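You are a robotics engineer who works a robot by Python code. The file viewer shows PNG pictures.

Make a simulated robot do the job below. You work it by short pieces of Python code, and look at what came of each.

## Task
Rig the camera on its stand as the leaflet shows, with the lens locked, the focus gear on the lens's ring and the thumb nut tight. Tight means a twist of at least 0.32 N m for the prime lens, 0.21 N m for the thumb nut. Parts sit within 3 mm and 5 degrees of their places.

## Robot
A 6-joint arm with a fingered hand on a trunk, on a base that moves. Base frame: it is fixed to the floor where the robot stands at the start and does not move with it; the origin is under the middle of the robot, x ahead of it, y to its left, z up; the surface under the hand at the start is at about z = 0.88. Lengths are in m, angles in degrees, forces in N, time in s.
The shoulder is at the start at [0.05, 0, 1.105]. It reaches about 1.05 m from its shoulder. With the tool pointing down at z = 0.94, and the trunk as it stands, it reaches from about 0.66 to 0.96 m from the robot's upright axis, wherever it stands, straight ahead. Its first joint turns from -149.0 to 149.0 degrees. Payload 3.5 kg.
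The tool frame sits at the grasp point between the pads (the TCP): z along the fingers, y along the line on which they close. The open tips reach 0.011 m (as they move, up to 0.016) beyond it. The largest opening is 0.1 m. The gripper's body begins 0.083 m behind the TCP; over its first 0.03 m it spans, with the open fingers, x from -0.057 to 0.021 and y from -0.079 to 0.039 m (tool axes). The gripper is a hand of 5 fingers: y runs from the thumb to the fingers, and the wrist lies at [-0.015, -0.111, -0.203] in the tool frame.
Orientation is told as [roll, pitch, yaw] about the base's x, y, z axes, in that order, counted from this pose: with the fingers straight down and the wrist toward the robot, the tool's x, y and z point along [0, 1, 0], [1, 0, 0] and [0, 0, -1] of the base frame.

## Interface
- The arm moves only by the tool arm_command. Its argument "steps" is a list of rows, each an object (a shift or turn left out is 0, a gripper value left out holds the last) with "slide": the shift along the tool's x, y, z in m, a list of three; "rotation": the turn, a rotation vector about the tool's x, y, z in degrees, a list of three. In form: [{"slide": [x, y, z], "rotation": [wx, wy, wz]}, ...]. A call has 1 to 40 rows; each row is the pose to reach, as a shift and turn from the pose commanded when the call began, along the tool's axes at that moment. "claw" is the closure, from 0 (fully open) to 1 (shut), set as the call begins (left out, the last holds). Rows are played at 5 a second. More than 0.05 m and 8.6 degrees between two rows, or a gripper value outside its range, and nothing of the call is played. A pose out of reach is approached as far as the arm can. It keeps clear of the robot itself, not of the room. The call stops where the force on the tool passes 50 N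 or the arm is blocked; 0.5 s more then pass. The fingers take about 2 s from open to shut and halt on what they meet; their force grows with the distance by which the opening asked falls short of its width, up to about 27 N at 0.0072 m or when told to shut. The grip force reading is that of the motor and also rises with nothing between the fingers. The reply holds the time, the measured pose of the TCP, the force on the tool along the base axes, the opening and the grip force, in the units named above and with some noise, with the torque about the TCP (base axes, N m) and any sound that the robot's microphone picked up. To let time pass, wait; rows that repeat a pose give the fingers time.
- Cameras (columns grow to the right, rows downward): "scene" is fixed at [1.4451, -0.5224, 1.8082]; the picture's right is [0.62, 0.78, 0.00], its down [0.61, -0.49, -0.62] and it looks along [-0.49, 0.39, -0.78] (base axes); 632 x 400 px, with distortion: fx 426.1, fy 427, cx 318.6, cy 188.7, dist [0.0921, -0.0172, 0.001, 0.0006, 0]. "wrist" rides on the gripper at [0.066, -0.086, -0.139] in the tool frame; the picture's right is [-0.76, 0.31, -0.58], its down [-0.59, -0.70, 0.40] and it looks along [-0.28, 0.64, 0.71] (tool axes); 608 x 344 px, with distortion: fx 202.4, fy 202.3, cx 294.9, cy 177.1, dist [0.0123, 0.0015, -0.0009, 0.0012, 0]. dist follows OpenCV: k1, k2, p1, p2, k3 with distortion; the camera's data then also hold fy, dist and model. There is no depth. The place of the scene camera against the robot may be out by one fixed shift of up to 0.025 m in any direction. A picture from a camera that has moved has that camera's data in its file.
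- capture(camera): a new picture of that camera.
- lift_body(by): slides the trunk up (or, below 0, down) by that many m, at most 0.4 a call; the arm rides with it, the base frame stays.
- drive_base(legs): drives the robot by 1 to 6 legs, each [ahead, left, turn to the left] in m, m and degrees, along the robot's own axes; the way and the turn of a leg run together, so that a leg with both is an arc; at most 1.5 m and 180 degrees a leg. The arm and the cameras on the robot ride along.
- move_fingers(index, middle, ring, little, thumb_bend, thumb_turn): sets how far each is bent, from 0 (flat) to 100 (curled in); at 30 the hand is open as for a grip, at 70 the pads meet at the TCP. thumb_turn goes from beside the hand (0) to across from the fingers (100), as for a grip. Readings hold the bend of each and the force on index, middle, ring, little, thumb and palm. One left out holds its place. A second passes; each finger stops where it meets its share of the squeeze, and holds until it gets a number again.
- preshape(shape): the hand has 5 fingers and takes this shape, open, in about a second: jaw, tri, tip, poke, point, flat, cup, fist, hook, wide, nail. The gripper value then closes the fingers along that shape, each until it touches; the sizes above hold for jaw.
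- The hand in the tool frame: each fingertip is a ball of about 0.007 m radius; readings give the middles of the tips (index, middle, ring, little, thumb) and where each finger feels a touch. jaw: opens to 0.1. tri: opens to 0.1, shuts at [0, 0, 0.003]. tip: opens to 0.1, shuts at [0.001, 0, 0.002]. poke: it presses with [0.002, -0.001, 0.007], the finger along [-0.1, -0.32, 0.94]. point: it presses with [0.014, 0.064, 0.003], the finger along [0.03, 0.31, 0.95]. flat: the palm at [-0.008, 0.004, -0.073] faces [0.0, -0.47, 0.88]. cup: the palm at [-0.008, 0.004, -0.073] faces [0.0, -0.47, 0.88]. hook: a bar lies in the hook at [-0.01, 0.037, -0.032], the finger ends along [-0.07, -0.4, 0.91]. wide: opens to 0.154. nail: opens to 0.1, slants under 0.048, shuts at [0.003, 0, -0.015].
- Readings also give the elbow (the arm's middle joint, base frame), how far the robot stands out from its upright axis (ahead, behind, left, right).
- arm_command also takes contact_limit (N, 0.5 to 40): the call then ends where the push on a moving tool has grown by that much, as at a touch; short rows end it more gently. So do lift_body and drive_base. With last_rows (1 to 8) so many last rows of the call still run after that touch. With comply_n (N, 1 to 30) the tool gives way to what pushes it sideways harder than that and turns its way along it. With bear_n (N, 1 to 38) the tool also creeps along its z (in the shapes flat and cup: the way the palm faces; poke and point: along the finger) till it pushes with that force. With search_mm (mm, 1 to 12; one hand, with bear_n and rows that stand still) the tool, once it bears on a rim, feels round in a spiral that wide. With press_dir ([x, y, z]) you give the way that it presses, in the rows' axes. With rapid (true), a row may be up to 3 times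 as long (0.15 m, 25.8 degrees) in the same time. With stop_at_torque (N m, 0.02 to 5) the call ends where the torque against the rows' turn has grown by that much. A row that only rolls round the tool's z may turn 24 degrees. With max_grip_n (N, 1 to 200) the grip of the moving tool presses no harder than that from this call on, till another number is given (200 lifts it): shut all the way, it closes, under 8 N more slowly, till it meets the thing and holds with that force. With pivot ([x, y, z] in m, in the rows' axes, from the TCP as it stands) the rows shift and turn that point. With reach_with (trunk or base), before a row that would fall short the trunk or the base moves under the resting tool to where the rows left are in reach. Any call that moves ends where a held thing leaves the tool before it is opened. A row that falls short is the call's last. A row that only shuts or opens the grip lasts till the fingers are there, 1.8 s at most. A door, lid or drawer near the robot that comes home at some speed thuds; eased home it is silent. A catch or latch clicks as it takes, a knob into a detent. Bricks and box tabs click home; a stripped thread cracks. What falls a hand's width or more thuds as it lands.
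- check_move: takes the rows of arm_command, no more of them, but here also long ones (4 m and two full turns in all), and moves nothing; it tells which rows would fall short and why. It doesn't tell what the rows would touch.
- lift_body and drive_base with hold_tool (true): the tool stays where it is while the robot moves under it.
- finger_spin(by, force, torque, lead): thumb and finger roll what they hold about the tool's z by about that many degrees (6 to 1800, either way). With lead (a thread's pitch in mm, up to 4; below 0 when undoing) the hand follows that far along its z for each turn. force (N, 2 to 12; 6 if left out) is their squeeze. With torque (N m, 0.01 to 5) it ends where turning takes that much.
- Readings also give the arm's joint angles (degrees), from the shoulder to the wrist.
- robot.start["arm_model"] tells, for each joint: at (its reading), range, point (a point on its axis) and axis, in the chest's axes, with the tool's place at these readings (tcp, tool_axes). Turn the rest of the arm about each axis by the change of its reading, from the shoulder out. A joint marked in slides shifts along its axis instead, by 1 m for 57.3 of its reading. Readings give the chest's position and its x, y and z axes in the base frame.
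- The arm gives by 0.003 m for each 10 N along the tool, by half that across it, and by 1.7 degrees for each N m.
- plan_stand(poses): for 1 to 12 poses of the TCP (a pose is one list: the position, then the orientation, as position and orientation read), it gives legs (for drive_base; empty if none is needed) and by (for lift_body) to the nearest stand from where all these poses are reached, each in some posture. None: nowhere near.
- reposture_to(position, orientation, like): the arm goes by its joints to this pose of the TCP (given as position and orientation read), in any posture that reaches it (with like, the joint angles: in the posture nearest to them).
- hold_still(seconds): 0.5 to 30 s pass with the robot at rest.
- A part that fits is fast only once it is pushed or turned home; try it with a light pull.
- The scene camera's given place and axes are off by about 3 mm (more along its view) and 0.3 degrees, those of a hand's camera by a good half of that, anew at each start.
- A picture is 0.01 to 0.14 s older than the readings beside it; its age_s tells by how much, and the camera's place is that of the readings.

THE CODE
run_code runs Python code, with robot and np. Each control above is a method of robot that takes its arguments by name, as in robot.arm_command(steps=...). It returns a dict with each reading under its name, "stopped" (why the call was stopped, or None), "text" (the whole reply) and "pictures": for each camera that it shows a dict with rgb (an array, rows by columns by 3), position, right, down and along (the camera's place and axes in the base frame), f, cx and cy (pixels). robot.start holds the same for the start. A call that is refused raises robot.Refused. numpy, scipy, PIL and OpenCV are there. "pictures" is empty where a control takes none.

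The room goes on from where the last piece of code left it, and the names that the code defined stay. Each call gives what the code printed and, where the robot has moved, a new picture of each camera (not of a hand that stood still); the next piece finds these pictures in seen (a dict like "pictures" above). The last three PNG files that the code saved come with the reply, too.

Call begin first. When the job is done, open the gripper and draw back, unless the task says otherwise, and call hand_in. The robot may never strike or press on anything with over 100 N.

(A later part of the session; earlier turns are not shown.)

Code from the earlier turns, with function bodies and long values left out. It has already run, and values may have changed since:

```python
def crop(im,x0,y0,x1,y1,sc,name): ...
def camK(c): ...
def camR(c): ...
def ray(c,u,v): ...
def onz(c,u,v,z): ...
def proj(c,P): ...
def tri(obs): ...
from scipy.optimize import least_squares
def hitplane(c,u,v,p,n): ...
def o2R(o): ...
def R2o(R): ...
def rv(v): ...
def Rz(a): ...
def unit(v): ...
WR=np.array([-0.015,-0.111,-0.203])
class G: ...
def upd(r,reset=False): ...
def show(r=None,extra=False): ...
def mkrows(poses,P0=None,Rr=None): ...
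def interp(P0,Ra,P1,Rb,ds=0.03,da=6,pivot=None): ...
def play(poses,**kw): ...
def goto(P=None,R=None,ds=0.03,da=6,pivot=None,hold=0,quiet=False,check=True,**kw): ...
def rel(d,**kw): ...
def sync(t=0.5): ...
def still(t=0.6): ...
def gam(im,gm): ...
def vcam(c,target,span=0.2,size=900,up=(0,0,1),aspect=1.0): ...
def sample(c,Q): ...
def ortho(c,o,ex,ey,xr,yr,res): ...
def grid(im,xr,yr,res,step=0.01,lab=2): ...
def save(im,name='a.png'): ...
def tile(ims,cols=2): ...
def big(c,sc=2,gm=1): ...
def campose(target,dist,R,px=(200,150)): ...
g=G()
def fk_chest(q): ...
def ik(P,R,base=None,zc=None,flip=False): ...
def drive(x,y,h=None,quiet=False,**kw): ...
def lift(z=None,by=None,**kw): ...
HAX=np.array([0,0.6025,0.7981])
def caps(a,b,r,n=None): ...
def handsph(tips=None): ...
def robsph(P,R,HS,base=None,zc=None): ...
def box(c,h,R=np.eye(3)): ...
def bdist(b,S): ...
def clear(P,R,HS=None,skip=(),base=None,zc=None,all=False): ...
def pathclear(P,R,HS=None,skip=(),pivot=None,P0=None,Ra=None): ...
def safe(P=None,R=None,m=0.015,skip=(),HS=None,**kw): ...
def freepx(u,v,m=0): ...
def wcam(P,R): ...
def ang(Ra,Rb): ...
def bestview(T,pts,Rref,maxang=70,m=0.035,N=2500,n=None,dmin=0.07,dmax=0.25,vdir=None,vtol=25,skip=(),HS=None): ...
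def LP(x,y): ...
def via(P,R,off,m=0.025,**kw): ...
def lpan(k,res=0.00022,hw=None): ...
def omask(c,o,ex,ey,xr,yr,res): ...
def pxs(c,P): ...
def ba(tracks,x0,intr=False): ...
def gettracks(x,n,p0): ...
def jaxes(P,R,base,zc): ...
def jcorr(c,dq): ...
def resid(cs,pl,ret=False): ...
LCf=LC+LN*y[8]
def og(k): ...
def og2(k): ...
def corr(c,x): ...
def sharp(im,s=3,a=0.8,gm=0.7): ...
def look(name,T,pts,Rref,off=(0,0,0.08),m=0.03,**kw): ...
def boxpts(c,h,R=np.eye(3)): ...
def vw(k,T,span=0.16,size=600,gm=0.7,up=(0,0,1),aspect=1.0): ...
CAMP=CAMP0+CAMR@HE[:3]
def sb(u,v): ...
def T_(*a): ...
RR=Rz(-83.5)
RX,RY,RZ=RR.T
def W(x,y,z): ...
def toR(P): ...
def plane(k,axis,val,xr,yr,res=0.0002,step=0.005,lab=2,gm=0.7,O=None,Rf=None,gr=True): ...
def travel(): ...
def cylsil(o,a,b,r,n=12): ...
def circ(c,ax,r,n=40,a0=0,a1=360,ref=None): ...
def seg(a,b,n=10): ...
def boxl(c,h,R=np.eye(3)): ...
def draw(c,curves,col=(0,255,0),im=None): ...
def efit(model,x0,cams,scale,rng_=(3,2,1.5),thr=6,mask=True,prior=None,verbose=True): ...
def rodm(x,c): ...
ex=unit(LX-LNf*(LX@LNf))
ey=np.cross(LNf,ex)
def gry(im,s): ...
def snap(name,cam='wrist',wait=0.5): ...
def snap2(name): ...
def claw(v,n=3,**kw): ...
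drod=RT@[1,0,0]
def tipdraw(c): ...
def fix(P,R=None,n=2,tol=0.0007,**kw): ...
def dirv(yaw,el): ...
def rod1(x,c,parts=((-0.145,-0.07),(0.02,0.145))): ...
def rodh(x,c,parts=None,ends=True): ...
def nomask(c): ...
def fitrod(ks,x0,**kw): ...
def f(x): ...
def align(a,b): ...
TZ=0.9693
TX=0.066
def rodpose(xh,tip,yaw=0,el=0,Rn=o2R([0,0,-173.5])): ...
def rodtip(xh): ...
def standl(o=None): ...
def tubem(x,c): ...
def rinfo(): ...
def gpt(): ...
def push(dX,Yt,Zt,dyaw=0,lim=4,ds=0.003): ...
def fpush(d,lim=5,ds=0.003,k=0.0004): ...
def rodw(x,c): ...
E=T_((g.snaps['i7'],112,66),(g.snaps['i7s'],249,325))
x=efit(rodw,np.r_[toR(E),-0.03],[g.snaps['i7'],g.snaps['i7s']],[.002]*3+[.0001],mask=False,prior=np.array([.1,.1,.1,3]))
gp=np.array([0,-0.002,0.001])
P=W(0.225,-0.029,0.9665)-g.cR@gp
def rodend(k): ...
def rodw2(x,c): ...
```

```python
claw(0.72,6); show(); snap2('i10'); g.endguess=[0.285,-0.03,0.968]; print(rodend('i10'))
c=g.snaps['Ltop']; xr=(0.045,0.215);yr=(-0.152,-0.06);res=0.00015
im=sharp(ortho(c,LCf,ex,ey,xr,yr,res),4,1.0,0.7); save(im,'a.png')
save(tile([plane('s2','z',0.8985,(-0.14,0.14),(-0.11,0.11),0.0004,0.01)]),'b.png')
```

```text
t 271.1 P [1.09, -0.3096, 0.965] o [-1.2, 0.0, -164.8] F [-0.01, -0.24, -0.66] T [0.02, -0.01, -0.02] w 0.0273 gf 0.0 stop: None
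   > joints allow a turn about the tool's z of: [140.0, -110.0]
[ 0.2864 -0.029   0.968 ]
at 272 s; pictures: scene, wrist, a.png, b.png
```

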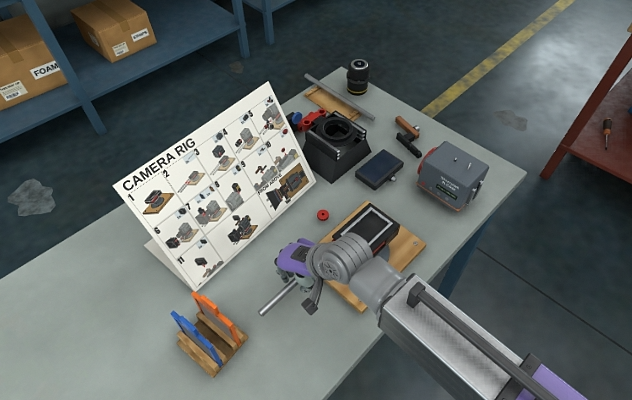

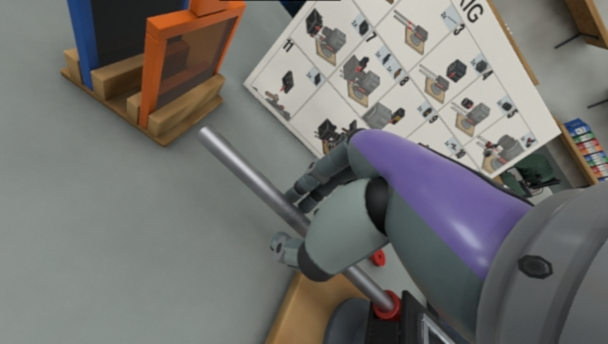

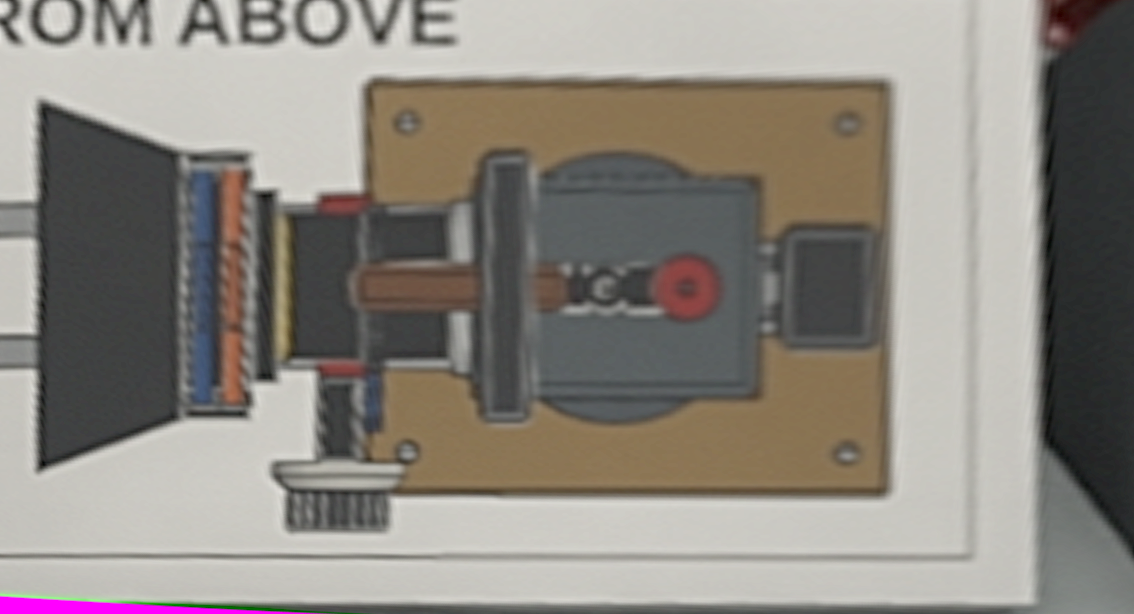

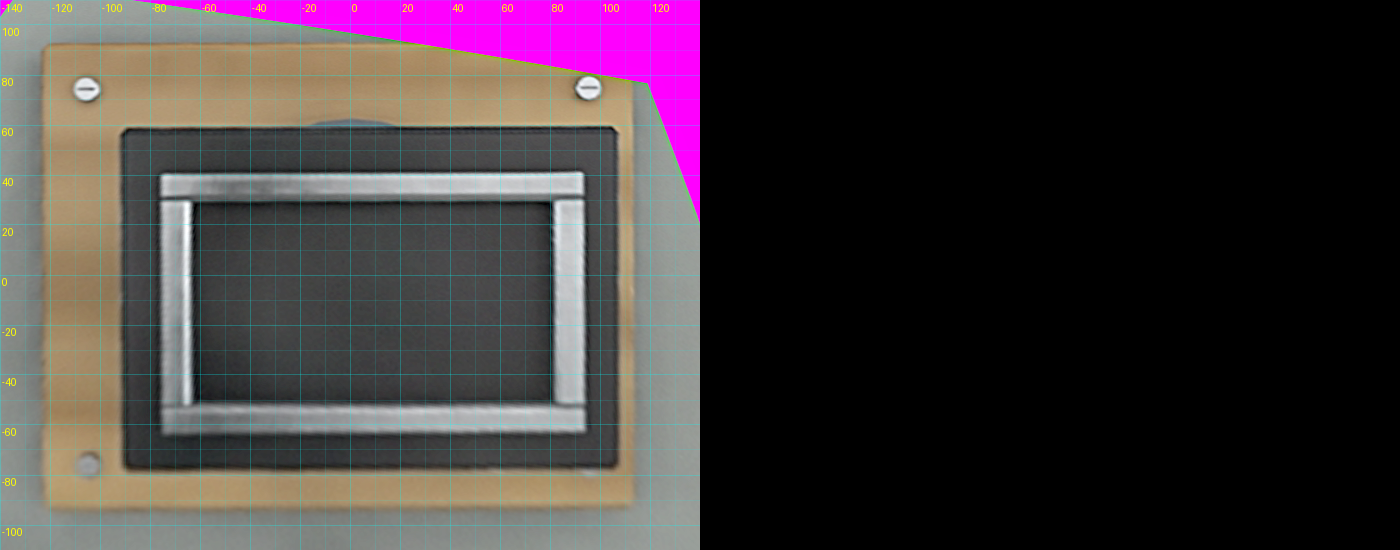

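```python
g.obs['rod1']=box(W(0.176,-0.03,TZ),[0.11,0.0075,0.0075],RR)
goto(g.cP+[0,0,0.06],ds=0.01,quiet=True,contact_limit=5)
travel()
drive(1.78,0.6,-150,quiet=True); drive(1.45,0.92,-110,quiet=True); drive(0.58,0.93,-83.5)
Rg=o2R([0,0,-75.5]); rodA=np.array([0.628,0.2014,0.9036])
print(clear(rodA,Rg,all=True))
safe(rodA+[0,0,0.16],Rg,quiet=True); snap2('b1'); safe(rodA+[0.003,0,0.035],Rg,m=0.005,quiet=True); snap2('b2')
def rod1(x,c,parts=((-0.14,-0.09),(0.03,0.14))):
    d=dirv(x[3],0); out=sum([cylsil(c['position'],x[:3]+d*a,x[:3]+d*b,x[4],25) for a,b in parts],[]); e=x[:3]+d*0.149
    return out+[circ(e,d,0.007,7,-45,45,ref=c['position']-e)]
xa=efit(rod1,np.r_[rodA,6.5,0.0074],[g.snaps['b1'],g.snaps['b2']],[.002,.002,.001,1,.0003],prior=np.array([.1,.1,1,.1,.3]))
save(tile([draw(vw(k,rodA+drod*0.04,0.3,600,aspect=0.6),rod1(xa,g.snaps[k])) for k in('b1','b2')]))
```

```text
t 294.6 P [0.6668, 0.3735, 1.2465] o [0.0, 24.7, -83.6] F [0.3, 0.5, 0.0] T [0.02, 0.01, 0.01] w 0.0273 gf 0.1 stop: None
   base [0.6088, 0.9304, -83.9] [0.633, 0.351, 0.31, 0.31]
{'rods': -0.023, 'lens': -0.008, 'table': 0.011, 'ff2': 0.053}
Traceback (most recent call last):
  File "code54", line 8, in <module>
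    safe(rodA+[0,0,0.16],Rg,quiet=True); snap2('b1'); safe(rodA+[0.003,0,0.035],Rg,m=0.005,quiet=True); snap2('b2')
                                                      ~~~~^^^^^^^^^^^^^^^^^^^^^^^^^^^^^^^^^^^^^^^^^^^^
RuntimeError: too close (-0.0074358911907255205, 'lens')
at 297 s; pictures: scene, wrist
```

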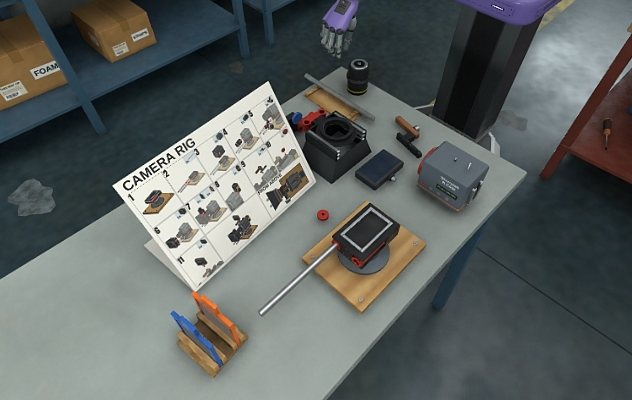

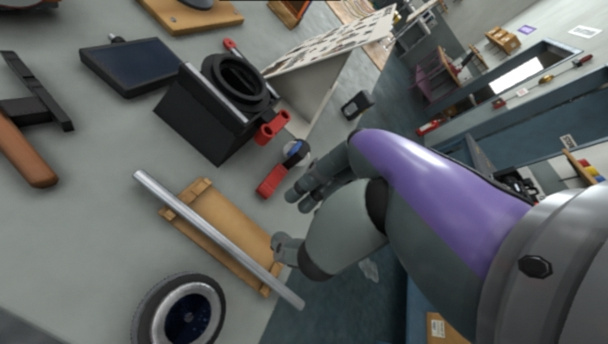

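```python
_hs=handsph
def handsph(tips=None):
    tips=np.array(g.r['fingertips'] if tips is None else tips); S=[]
    S+=caps(WR,WR+HAX*0.085,0.042)
    S+=[np.r_[WR,0.05],np.r_[CAMP,0.022]]
    for x in(-0.040,-0.018,0.004): S+=caps([x,-0.045,-0.118],[x,0.018,-0.085],0.02)
    for t,x in zip(tips[:4],(0.012,-0.008,-0.028,-0.047)):
        k=np.array([x,0.03,-0.078]); m=np.array([(x+t[0])/2,max(t[1]*0.55+0.024,0.028),(t[2]-0.078)/2])
        S+=caps(k,m,0.010)+caps(m,t,0.008)
    t=tips[4]; m=np.array([t[0],t[1]*0.2-0.038,-0.04])
    S+=caps([0.003,-0.025,-0.085],m,0.014)+caps(m,t,0.009)
    return np.array(S)
def bdist(b,S):
    L=(S[:,:3]-b['c'])@b['R']
    if b.get('cyl'): q=np.c_[np.hypot(L[:,0],L[:,1])-b['h'][0],np.abs(L[:,2])-b['h'][2]]
    else: q=np.abs(L)-b['h']
    return np.linalg.norm(np.maximum(q,0),axis=1)+np.minimum(q.max(1),0)-S[:,3]
g.obs['lens']['cyl']=True
claw(0.76,4)
Rg=rv(-drod*14)@o2R([0,0,-75.5]); print(R2o(Rg),Rg@HAX)
GA=rodA-drod*0.010-Rg@[0,-0.001,0.002]
print(clear(GA,Rg,all=True))
safe(GA+[0,0,0.12],Rg,quiet=True,m=0.004); safe(GA+[0,0,0.035],Rg,m=0.004,quiet=True,contact_limit=2); snap2('b2')
def rod1(x,c,parts=((-0.14,-0.09),(0.03,0.14))):
    d=dirv(x[3],0); out=sum([cylsil(c['position'],x[:3]+d*a,x[:3]+d*b,x[4],25) for a,b in parts],[]); e=x[:3]+d*0.149
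    return out+[circ(e,d,0.007,7,-45,45,ref=c['position']-e)]
xa=efit(rod1,np.r_[rodA,6.5,0.0074],[g.snaps['b1'],g.snaps['b2']],[.002,.002,.001,1,.0003],prior=np.array([.1,.1,1,.1,.3]))
save(tile([draw(vw('b2',rodA+drod*0.04,0.3,600),rod1(xa,g.snaps['b2'])),vw('b2s',rodA+[0,0.03,0.05],0.25,600)['rgb']]))
```

```text
[ -1.9874 -13.861  -75.2584] [ 0.1707 -0.7575 -0.6301]
{'rods': -0.015, 'lens': -0.007, 'table': 0.009, 'ff2': 0.067}
Traceback (most recent call last):
  File "code55", line 24, in <module>
    safe(GA+[0,0,0.12],Rg,quiet=True,m=0.004); safe(GA+[0,0,0.035],Rg,m=0.004,quiet=True,contact_limit=2); snap2('b2')
                                               ~~~~^^^^^^^^^^^^^^^^^^^^^^^^^^^^^^^^^^^^^^^^^^^^^^^^^^^^^^
RuntimeError: too close (-0.007106212590133653, 'lens')
at 300 s; pictures: scene, wrist
```

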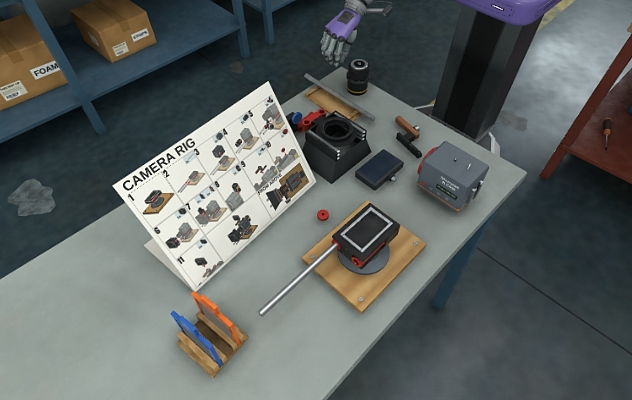

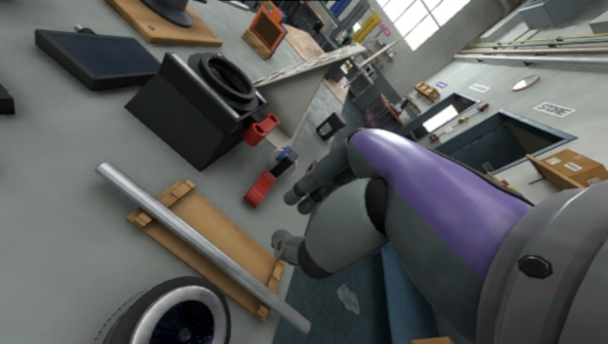

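```python
Rg=rv(drod*14)@o2R([0,0,-75.5]); print(R2o(Rg),Rg@HAX)
GA=rodA-drod*0.010-Rg@[0,-0.001,0.002]
print(clear(GA,Rg,all=True))
safe(GA+[0,-0.01,0.12],Rg,quiet=True,m=0.004); safe(GA+[0,-0.01,0.035],Rg,m=0.004,quiet=True,contact_limit=2); snap2('b2')
def rod1(x,c,parts=((-0.14,-0.09),(0.03,0.14))):
    d=dirv(x[3],0); out=sum([cylsil(c['position'],x[:3]+d*a,x[:3]+d*b,x[4],25) for a,b in parts],[]); e=x[:3]+d*0.149
    return out+[circ(e,d,0.007,7,-45,45,ref=c['position']-e)]
xa=efit(rod1,np.r_[rodA,6.5,0.0074],[g.snaps['b1'],g.snaps['b2']],[.002,.002,.001,1,.0003],prior=np.array([.1,.1,1,.1,.3]))
save(tile([draw(vw('b2',rodA+drod*0.04,0.3,600),rod1(xa,g.snaps['b2'])),vw('b2s',rodA+[0,0.03,0.05],0.25,600)['rgb']]))
```

```text
[  1.9874  13.861  -75.2584] [ 0.127  -0.3739 -0.9187]
{'rods': -0.024, 'table': 0.008, 'lens': 0.012, 'ff2': 0.047}
fit [0.6267 0.2002 0.903  6.4177 0.0056] n 117 med 0.12
at 306 s; pictures: scene, wrist, a.png
```

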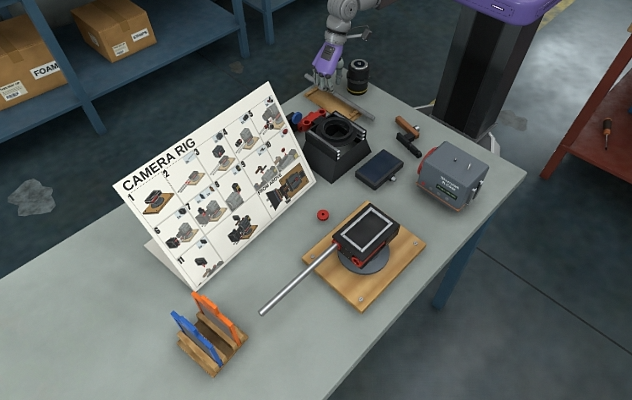

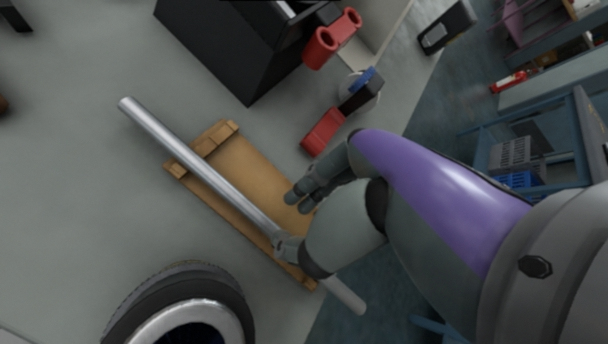

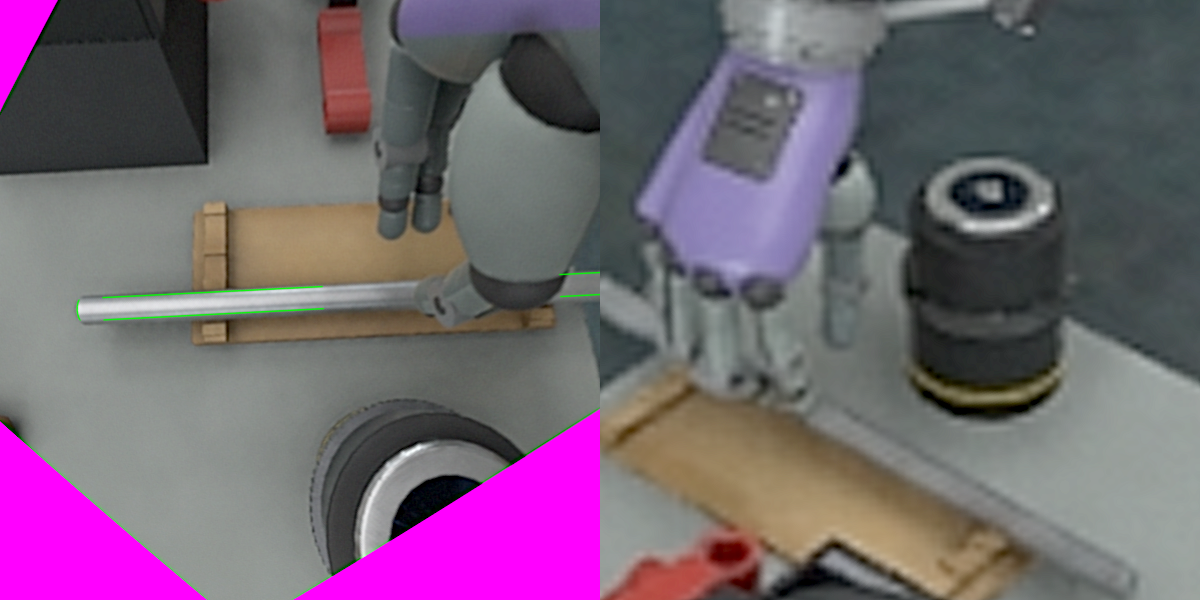

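```python
GA=np.array([0.627,0.2006,0.9033])-drod*0.010-Rg@[0,-0.001,0.002]
goto(GA-Rg[:,2]*0.025,Rg,quiet=True,contact_limit=2,hold=1); fix(GA-Rg[:,2]*0.025,Rg)
goto(g.cP+Rg[:,2]*0.025,ds=0.004,contact_limit=2.5,hold=2); print(g.P-GA)
fix(GA,Rg,contact_limit=2.5); print(g.P-GA)
claw(1.0,8,max_grip_n=10); show(extra=True)
```

```text
t 309.8 P [0.6177, 0.1971, 0.9067] o [2.1, 13.9, -75.3] F [-0.1, 0.35, -0.18] T [0.01, 0.02, -0.01] w 0.0239 gf 0.1 stop: None
   > joints allow a turn about the tool's z of: [130.0, -50.0]
[ 0.0003 -0.0009  0.0017]
[ 0.     -0.0009  0.0019]
t 313.6 P [0.6174, 0.1971, 0.9071] o [2.1, 13.9, -75.2] F [-0.13, -0.01, 0.18] T [0.01, 0.04, 0.01] w 0.0126 gf 10.2 stop: None
   > touch: [[0.007, 0.0087, 0.0052], [-0.0098, 0.0058, 0.0049], [-0.0267, 0.0024, 0.0022], -, [0.0, -0.0067, 0.0035]]
   > joints allow a turn about the tool's z of: [130.0, -50.0]
    shape jaw
    bend [66.0, 67.0, 70.0, 69.0, 66.0, 100.0]
    finger forces [3.7, 3.5, 0.7, 0.0, 8.2, 0.0]
    fingertips [[0.0058, 0.0138, 0.0039], [-0.0106, 0.0105, 0.0041], [-0.0284, 0.0078, -0.0003], [-0.0422, 0.0109, -0.0105], [0.0008, -0.0129, 0.0017]]
    joint angles [9.0, 83.4, 0.0, 8.9, 9.5, -62.0, -19.7]
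    trunk travel left (down, up) [-0.699, 0.011]
    robot x, y, heading [0.6088, 0.9304, -83.9]
at 314 s; pictures: scene, wrist
```

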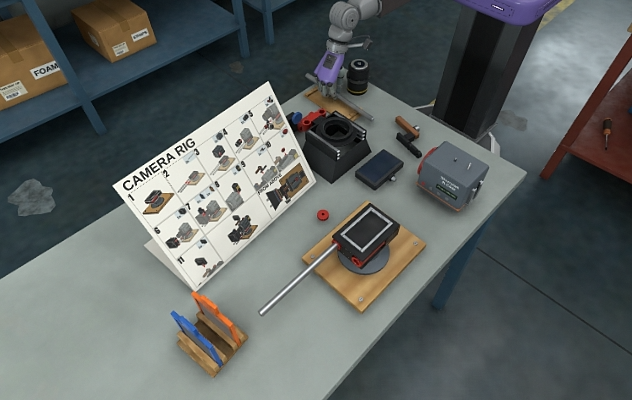

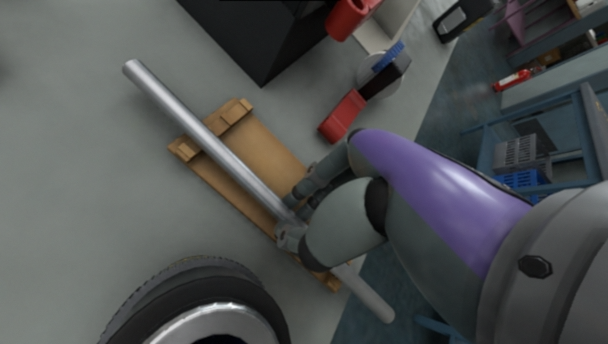

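```python
print(g.cP-g.P)
claw(0.78,5)
goto(g.cP+[0,0,-0.0025],quiet=True,hold=3); print(g.P-GA,g.r['mean force'],g.r.get('touch'))
claw(1.0,8,max_grip_n=10); show(); print(g.r['finger forces'])
```

```text
[-0.0012  0.0012 -0.0012]
[ 0.0005 -0.0004 -0.0018] [0.11, 0.26, -0.05] None
t 318.7 P [0.618, 0.1976, 0.9032] o [2.1, 13.9, -75.2] F [-0.12, -0.22, -0.1] T [0.01, 0.01, 0.01] w 0.0074 gf 10.4 stop: None
   > touch: [[0.0064, 0.008, 0.0017], [-0.0116, 0.0046, 0.0035], [-0.0261, 0.0023, 0.0021], -, [0.0001, -0.0077, 0.0033]]
   > joints allow a turn about the tool's z of: [130.0, -50.0]
[4.3, 4.5, 1.2, 0.0, 9.8, 0.1]
at 319 s; pictures: scene, wrist
```

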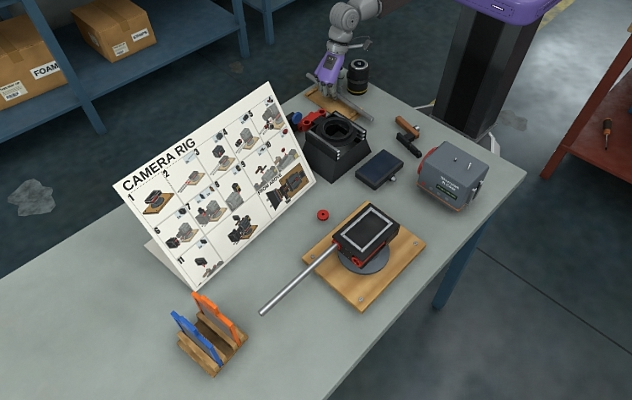

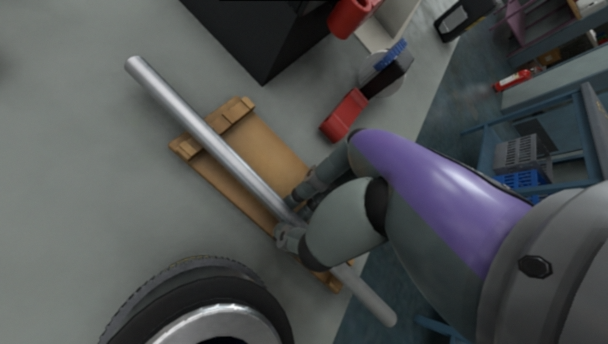

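```python
goto(g.cP+[0,-0.003,0.02],ds=0.005,quiet=True); goto(g.cP+[0,-0.012,0.10],ds=0.015,quiet=True); print(g.r['touch'])
b=g.r['robot x, y, heading']; Rb=Rz(b[2]); goto(g.cP+[0,0,0.12],ds=0.02,quiet=True); goto(np.array([b[0],b[1],0])+Rb@[0.66,0,1.22],Rb@o2R([0,0,0]),ds=0.02,quiet=True)
drive(1.45,0.92,-110,quiet=True); print(g.r['touch'])
drive(1.78,0.6,-150,quiet=True); drive(1.90,-0.20,-173.5)
xh=np.array([0.01,-0.002,0.003,8.2,-0.5,0.0074,0,0])
P,R=rodpose(xh,W(TX+0.03,0.03,TZ+0.05),0); goto(P+[0,0,0.05],R,ds=0.02,quiet=True); goto(P,R,ds=0.02,quiet=True,hold=1); snap2('j1')
c=g.snaps['j1'];cs=g.snaps['j1s']
save(tile([draw(vw('j1',g.P,0.45,700),rodh(xh,c)),draw(vw('j1s',g.P+g.R@[0.05,0,0],0.3,500),rodh(xh,cs))]))
```

```text
[[0.0069, 0.0075, 0.0024], [-0.0106, 0.0041, 0.0043], [-0.0255, 0.0014, 0.0011], None, [0.0003, -0.0091, 0.004]]
[[0.0084, 0.0083, 0.0028], [-0.0098, 0.0045, 0.0047], [-0.026, 0.0004, 0.0015], None, [-0.0002, -0.0095, 0.0033]]
t 341.4 P [1.2521, -0.2958, 1.2176] o [0.2, 0.3, -172.7] F [0.5, 0.3, -0.5] T [0.0, -0.02, 0.03] w 0.007 gf 10.0 stop: None
   > touch: [[0.0065, 0.0079, 0.0025], [-0.0101, 0.0041, 0.0042], [-0.0262, 0.0002, -0.0005], -, [-0.001, -0.009, 0.0033]]
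   base [1.9022, -0.2082, -172.9] [0.705, 0.347, 0.31, 0.311]
at 346 s; pictures: scene, wrist, a.png
```

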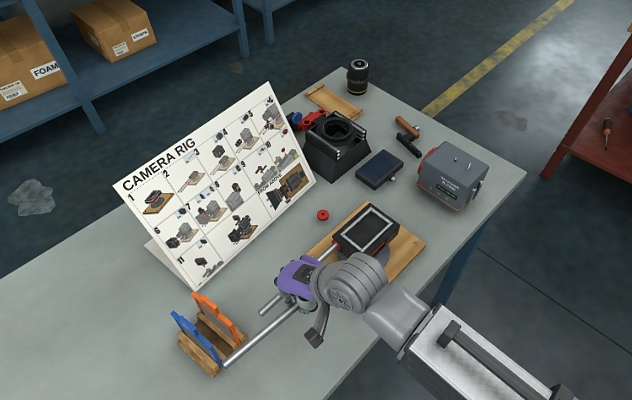

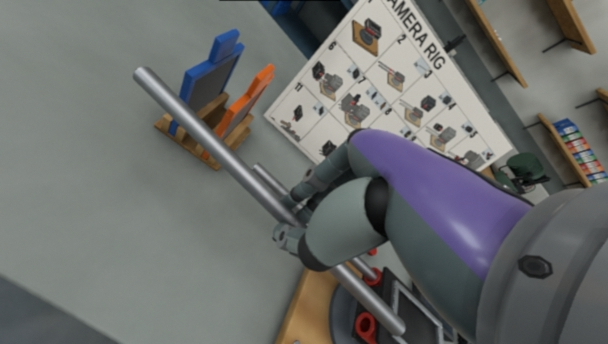

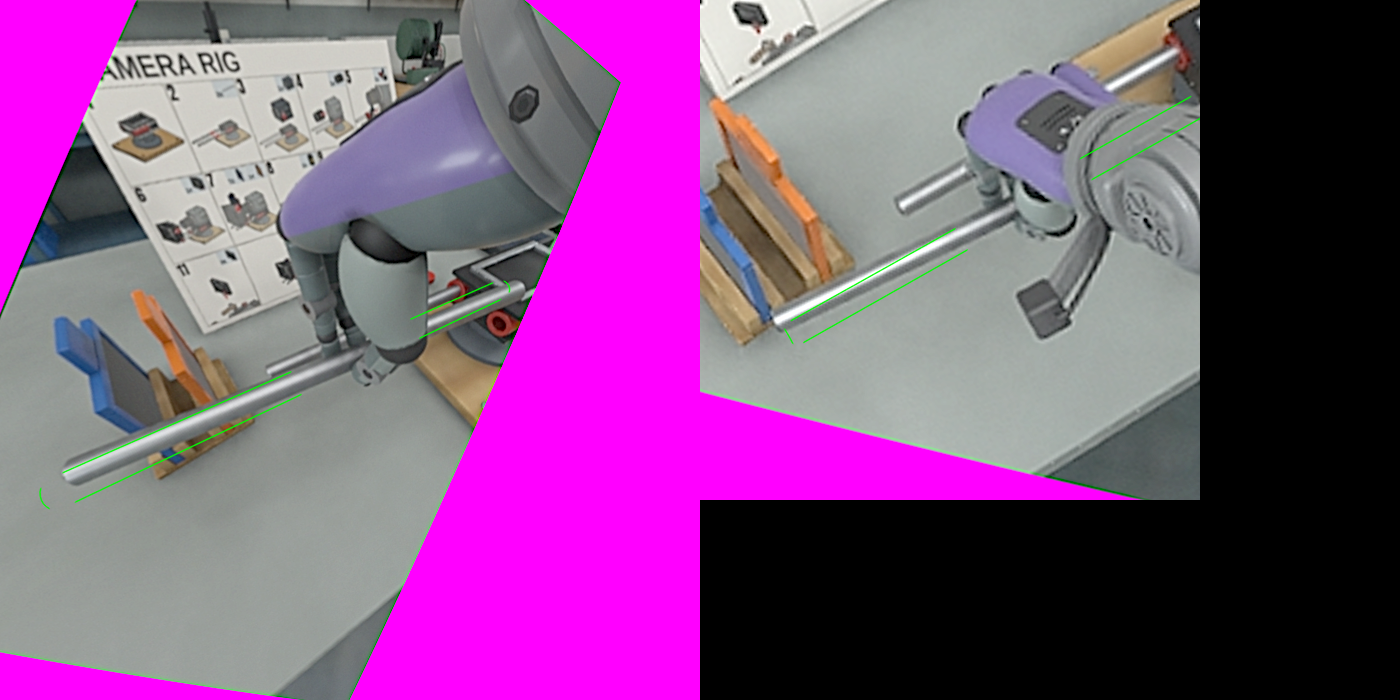

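```python
def rodinit(k,w1,w2,s1=None):
    c=g.snaps[k];cs=g.snaps[k+'s']
    def f(x):
        d=c['tR']@dirv(x[3],x[4]); m=c['tP']+c['tR']@x[:3]
        return np.r_[proj(c,m+d*.15)[0]-w1,proj(c,m-d*.15)[0]-w2,(x[1:3]-[-0.002,0.004])*2000,(proj(cs,m+d*.15)[0]-s1) if s1 else []]
    s_=least_squares(f,[0,0,0,8,0],x_scale=[.01]*3+[1,1]); print(s_.x,s_.fun.round(1)); return np.r_[s_.x,0.0074,0,0]
x0=rodinit('j1',(141,72.5),(399,332),(225.5,363))
cs['parts']=((0.04,0.143),); cs['ends']=(1,)
xh=fitrod(['j1','j1s'],x0,prior=np.array([.1,2,2,.1,.1,1,1,1]))
P,R=rodpose(xh,W(TX+0.015,0.03,TZ+0.001),0); print(R2o(R),clear(P,R,all=True))
goto(P+[0,0,0.03],R,ds=0.01,quiet=True); goto(P,R,ds=0.006,quiet=True,contact_limit=3); fix(P,R); snap2('j2')
cs=g.snaps['j2s'];cs['parts']=((0.04,0.143),); cs['ends']=(1,)
xh=fitrod(['j2','j2s'],xh,prior=np.array([.1,2,2,.1,.1,1,1,1])); rinfo()
save(tile([draw(vw('j2',W(TX,0.02,TZ),0.09,600),rodh(xh,g.snaps['j2'])+standl()),draw(vw('j2s',W(0.2,0.0,TZ),0.4,600),rodh(xh,cs)+standl())]))
```

```text
[ 0.0091 -0.0022  0.0038 13.5063  2.5512] [ 0.9  0.1 -0.2 -0.4 -0.5 -0.3 -0.2  1.6]
fit [ 0.0103 -0.0007  0.0047 13.2449  3.0146  0.0075  0.0005  0.0047] n 138 med 0.11
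[   3.0147   -0.3496 -160.2735] {'rod1': 0.023, 'table': 0.082, 'filt': 0.086, 'board': 0.1}
fit [ 0.0128 -0.0011  0.0042 14.0659  4.2497  0.0055  0.0011  0.0006] n 168 med 0.14
tip [0.0821 0.0325 0.975 ] F [-0.22 -0.29 -0.84] T [-0.01  0.    0.  ] None
at 350 s; pictures: scene, wrist, a.png
```

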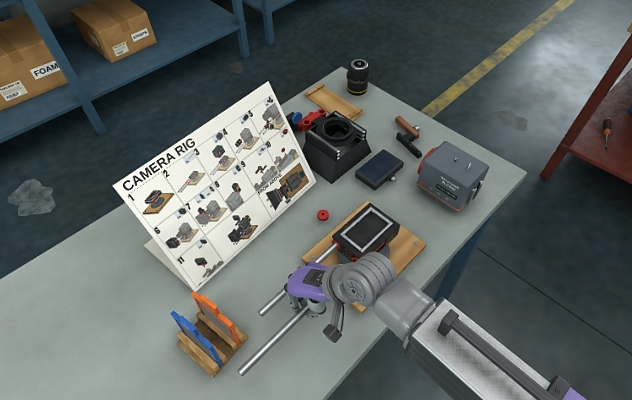

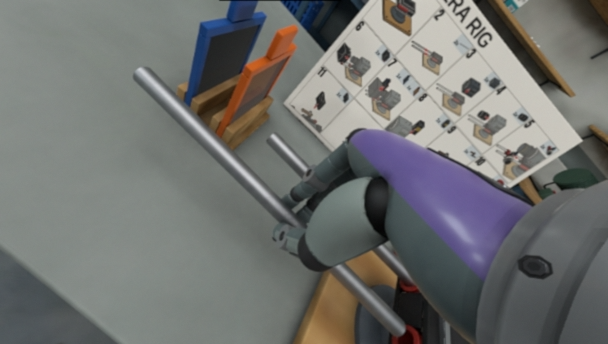

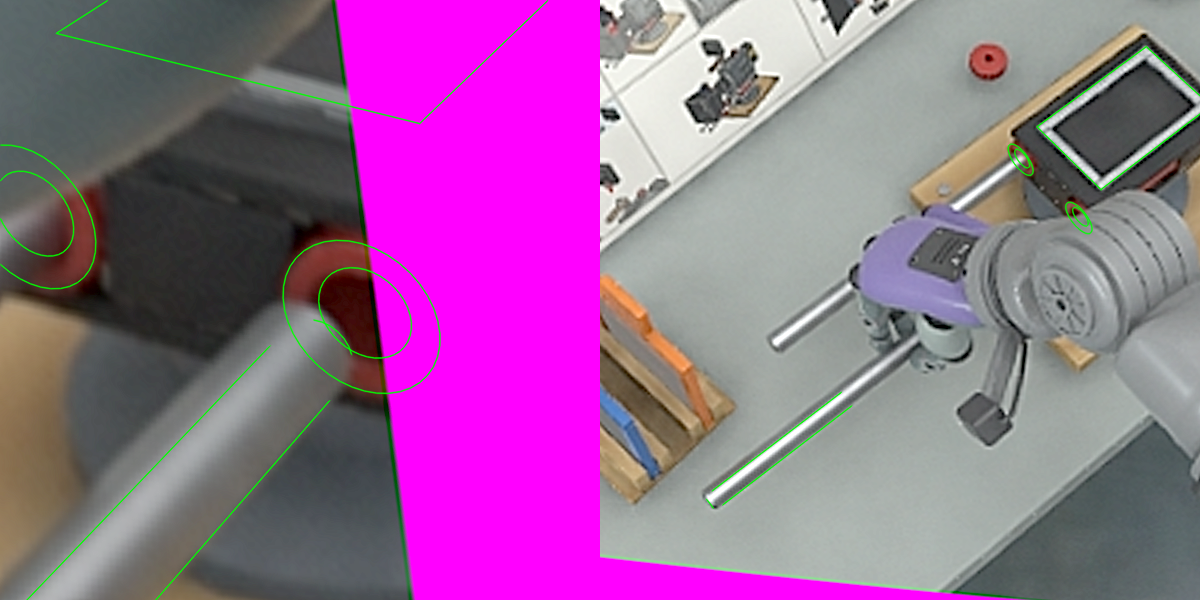

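```python
x1=np.array([0.0103,-0.0007,0.0047,13.2449,3.0146,0.0075,0.0005,0.0047])
xh=fitrod(['j2','j2s'],x1,prior=np.array([.1,2,2,.1,.1,100,1,1]),rng_=(1.2,1)); rinfo()
c=g.snaps['j2']
def tube2(x,c):
    out=[]
    for y,a in((0.03,(-60,70)),(-0.03,(-150,-20))):
        o=W(TX,y+x[0],TZ+x[1]); out+=[circ(o,RX,0.0133,20,*a)]
    return out+[seg(W(0.052,-0.01+x[0],0.9957+x[1]),W(0.052,0.015+x[0],0.9957+x[1]))]
xt=efit(tube2,[0,0],[c],[.001,.001],mask=False,rng_=(2,1.5))
c1=vw('j2',W(TX,0.015,TZ),0.08,600)
save(tile([draw(c1,rodh(xh,c)+tube2(xt,c)),draw(c1,rodh(x1,c)+standl())]))
```

```text
fit [ 0.0097 -0.0007  0.0047 13.2904  3.0649  0.0075  0.0006  0.005 ] n 48 med 0.02
tip [0.0792 0.0294 0.9712] F [-0.22 -0.29 -0.84] T [-0.01  0.    0.  ] None
fit [-0.0001 -0.0005] n 31 med 0.26
at 350 s; pictures: a.png
```

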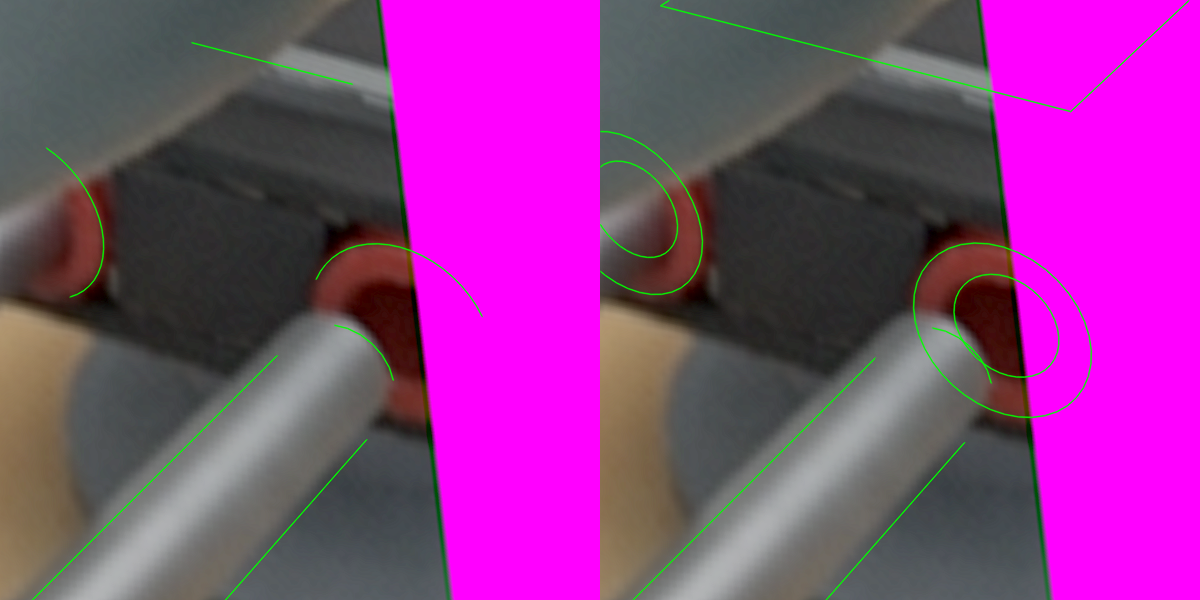

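```python
goto(g.cP+RY*0.0025-RZ*0.001-RX*0.006,quiet=True,hold=1,ds=0.003); rinfo()
r=play(interp(g.cP,g.cR,g.cP-RX*0.015,g.cR,0.002),contact_limit=2.5); rinfo()
snap('j3'); rinfo()
c1=vw('j3',W(TX,0.025,TZ),0.06,500,gm=0.6)
save(tile([c1['rgb'],draw(c1,standl()[:4])]))
```

```text
tip [0.0731 0.0305 0.9689] F [-0.13  0.62 -0.8 ] T [-0.01 -0.01  0.01] None
tip [0.0579 0.0312 0.9692] F [-0.17 -0.58 -0.5 ] T [0. 0. 0.] None
tip [0.0579 0.0316 0.9692] F [-0.2   0.05 -1.09] T [-0.01  0.    0.04] None
at 354 s; pictures: scene, wrist, a.png
```

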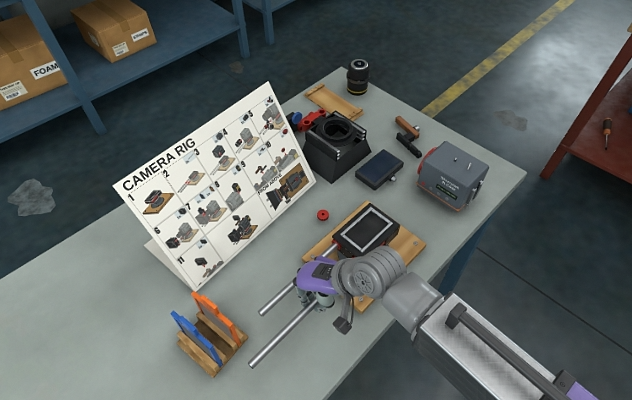

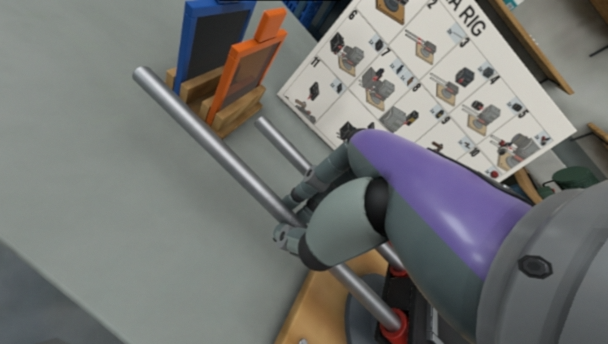

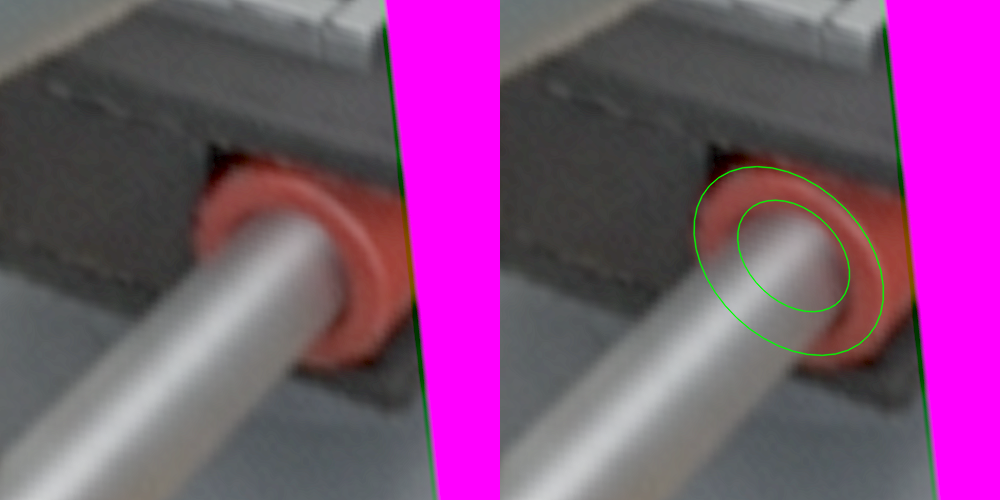

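```python
gp=np.array([0,-0.0025,0.004]); print(gpt())
r=push(-0.014,0.030,0.9685); g.wt=0.5
for i in range(5):
    st=fpush(-0.011,k=0.0003,lim=4)
    if st or (RR.T@g.r['mean force'])[0]>3.5: break
print(g.r['touch']); snap2('j4'); g.ty=0.03; g.endguess=[gpt()[0]+0.16,0.03,0.967]; print(rodend('j4'))
```

```text
[0.198  0.0319 0.9694]
grip [0.1836 0.0305 0.9692] tip [0.0435 0.0302 0.9691] F [-0.29 -0.1  -0.82] T [-0.01  0.   -0.03] None
grip [0.1727 0.0314 0.9693] None tip [0.0326 0.031  0.9692] F [-0.04 -0.01 -0.86] T [-0.01  0.02 -0.04] None
grip [0.1628 0.0308 0.9684] None tip [0.0227 0.0305 0.9683] F [-0.45  0.01 -0.88] T [0.   0.02 0.01] None
grip [0.1512 0.0307 0.9696] None tip [0.0111 0.0304 0.9695] F [-0.12  0.12 -0.77] T [-0.03  0.    0.  ] None
grip [0.1416 0.0311 0.9673] None tip [0.0014 0.0305 0.9672] F [ 1.   -0.5   0.27] T [ 0.01 -0.01  0.02] None
grip [0.1289 0.031  0.9684] None tip [-0.0112  0.0307  0.9683] F [ 0.09  0.88 -0.48] T [0. 0. 0.] None
[[0.0069, 0.0078, 0.0037], [-0.0102, 0.0045, 0.0044], [-0.0261, -0.0001, -0.0002], None, [-0.0007, -0.0092, 0.0032]]
[0.2916 0.0293 0.9683]
at 365 s; pictures: scene, wrist
```

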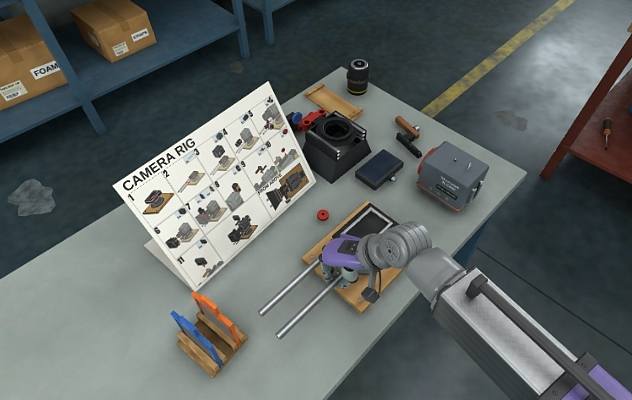

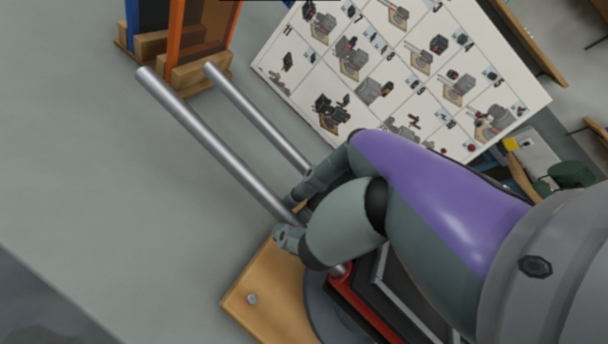

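```python
r=play(interp(g.cP,g.cR,g.cP-RX*0.009,g.cR,0.0015),contact_limit=4); show(); still(0.5); print(gpt()); rinfo()
snap2('j5'); g.endguess=[0.286,0.03,0.968]; print(rodend('j5'))
r=play(interp(g.cP,g.cR,g.cP+RX*0.005,g.cR,0.001)); still(0.5); print(gpt()); rinfo(); snap2('j6'); print(rodend('j6'))
```

```text
t 367.2 P [1.1389, -0.2376, 0.973] o [3.1, -0.2, -159.8] F [2.0, -3.5, -0.8] T [-0.02, 0.02, 0.04] w 0.0065 gf 9.6 stop: stopped in row 6: the force on the tool changed by as much as was asked; the commanded pose now lies on the row's line, as far along as the tool got
   > touch: [[0.007, 0.0078, 0.0032], [-0.0101, 0.004, 0.0048], [-0.0252, 0.0002, -0.0003], -, [0.001, -0.0098, 0.0036]]
   > joints allow a turn about the tool's z of: [150.0, -110.0]
   > stopped in row 6: the force on the tool changed by as much as was asked; the commanded pose now lies on the row's line, as far along as the tool got
[0.1227 0.0299 0.969 ]
tip [-0.0174  0.0293  0.9688] F [ 2.44  0.44 -0.72] T [ 0.    0.02 -0.02] None
[0.2856 0.0295 0.9698]
[0.1288 0.031  0.9682]
tip [-0.0113  0.0307  0.968 ] F [-0.76  0.49 -0.14] T [ 0.01  0.01 -0.01] None
[0.2901 0.0307 0.9664]
at 371 s; pictures: scene, wrist
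```

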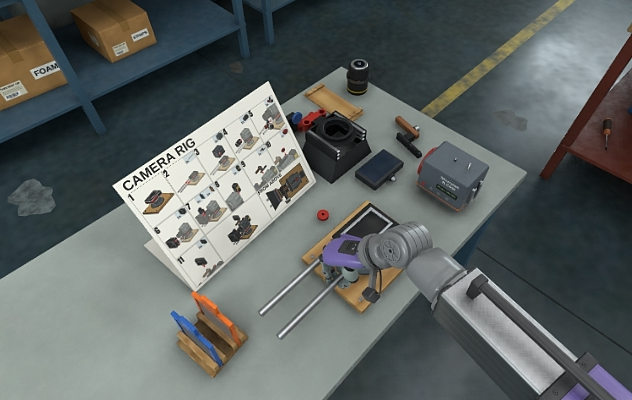

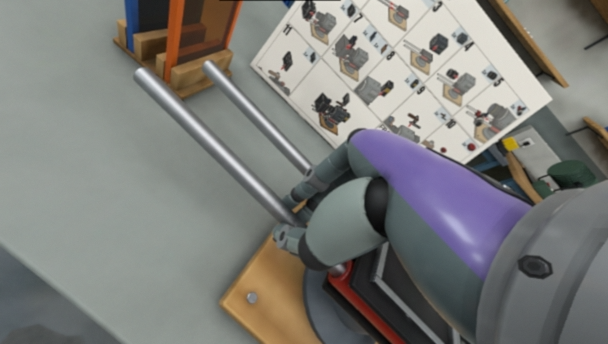

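```python
r=play(interp(g.cP,g.cR,g.cP-RX*0.009,g.cR,0.0015),contact_limit=4); still(0.5); rinfo()
claw(0.74,6); snap2('j7'); print(rodend('j7'))
g.obs['rod2']=box(W(0.176,0.03,TZ),[0.11,0.0075,0.0075],RR)
goto(g.cP+[0,0,0.03]+RX*0.005,ds=0.008,quiet=True,contact_limit=4); goto(g.cP+[0,0,0.08]+RX*0.1,quiet=True)
upd(robot.preshape(shape='poke')); show(extra=True)
PK=np.array([0.002,-0.001,0.007]); FD=unit([-0.1,-0.32,0.94]); HSp=handsph()
best=[]
for el in(0,-15,-30):
  for yw in(0,15,30):
    fd=RR@dirv(180+yw,el)
    for roll in range(0,360,15):
        R=rv(fd*roll)@align(FD,fd); P=W(0.30,-0.03,TZ)-R@PK; q,ok=ik(P,R)
        if ok and abs(q[5])>15: best.append((round(clear(P,R,HSp,skip=('rod1','rod2'))[0],3),el,yw,roll,round(ang(R,g.R)),q.tolist()))
for b in sorted(best,reverse=True)[:14]: print(b)
```

```text
tip [-0.0175  0.0299  0.9669] F [ 2.41  0.01 -0.99] T [-0.05 -0.01 -0.01] None
[0.2851 0.0299 0.9665]
t 381.2 P [1.1546, -0.3399, 1.0829] o [3.1, -0.2, -159.9] F [-0.1, 0.5, 0.0] T [0.01, -0.01, -0.01] w 0.0 gf 0.0 stop: None
    shape poke
    bend [72.0, 89.0, 89.0, 90.0, 100.0, 94.0]
    finger forces [0.0, 0.0, 0.1, 0.1, 0.0, 0.1]
    fingertips [[0.0024, 0.0047, 0.0014], [-0.0095, -0.0101, -0.0289], [-0.0239, -0.0142, -0.0326], [-0.0375, -0.0128, -0.04], [0.0114, 0.0005, -0.0366]]
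    joint angles [1.6, 97.6, 0.0, 7.7, 12.6, -62.3, -15.6]
    trunk travel left (down, up) [-0.699, 0.011]
    robot x, y, heading [1.9022, -0.2083, -172.8]
(0.009, -30, 30, 210, 77, [-20.8, 67.3, 0.0, 9.5, -125.0, -57.2, 97.5])
(0.008, 0, 30, 120, 94, [-17.6, 77.6, 0.0, 7.6, -61.6, -27.0, -30.6])
(0.008, -30, 30, 195, 70, [-18.6, 69.5, 0.0, 7.8, -124.1, -41.8, 87.5])
(0.008, -30, 30, 120, 77, [-10.4, 86.8, 0.0, 9.9, 0.6, -48.0, -76.9])
(0.007, 0, 30, 135, 93, [-17.2, 73.4, 0.0, 6.9, -99.8, -22.5, 14.3])
(0.007, -15, 30, 165, 79, [-16.6, 70.4, 0.0, 6.9, -128.4, -29.3, 67.2])
(0.007, -15, 30, 150, 78, [-15.5, 74.6, 0.0, 6.5, -97.0, -18.1, 28.2])
(0.007, -15, 30, 135, 80, [-14.8, 78.9, 0.0, 6.9, -46.4, -20.7, -29.7])
(0.007, -15, 30, 120, 83, [-14.6, 82.7, 0.0, 8.1, -24.6, -33.5, -58.8])
(0.007, -30, 30, 180, 66, [-16.2, 72.7, 0.0, 6.6, -115.7, -26.4, 70.5])
(0.007, -30, 30, 150, 66, [-12.1, 80.4, 0.0, 6.8, -23.0, -19.1, -38.1])
(0.007, -30, 30, 135, 70, [-10.9, 84.0, 0.0, 8.0, -4.1, -33.1, -64.5])
(0.004, -30, 30, 105, 85, [-10.5, 88.7, 0.0, 12.2, 1.0, -62.3, -85.5])
(0.003, 0, 30, 150, 93, [-16.9, 69.1, 0.0, 7.2, -133.1, -30.3, 54.4])
at 381 s; pictures: scene, wrist
```

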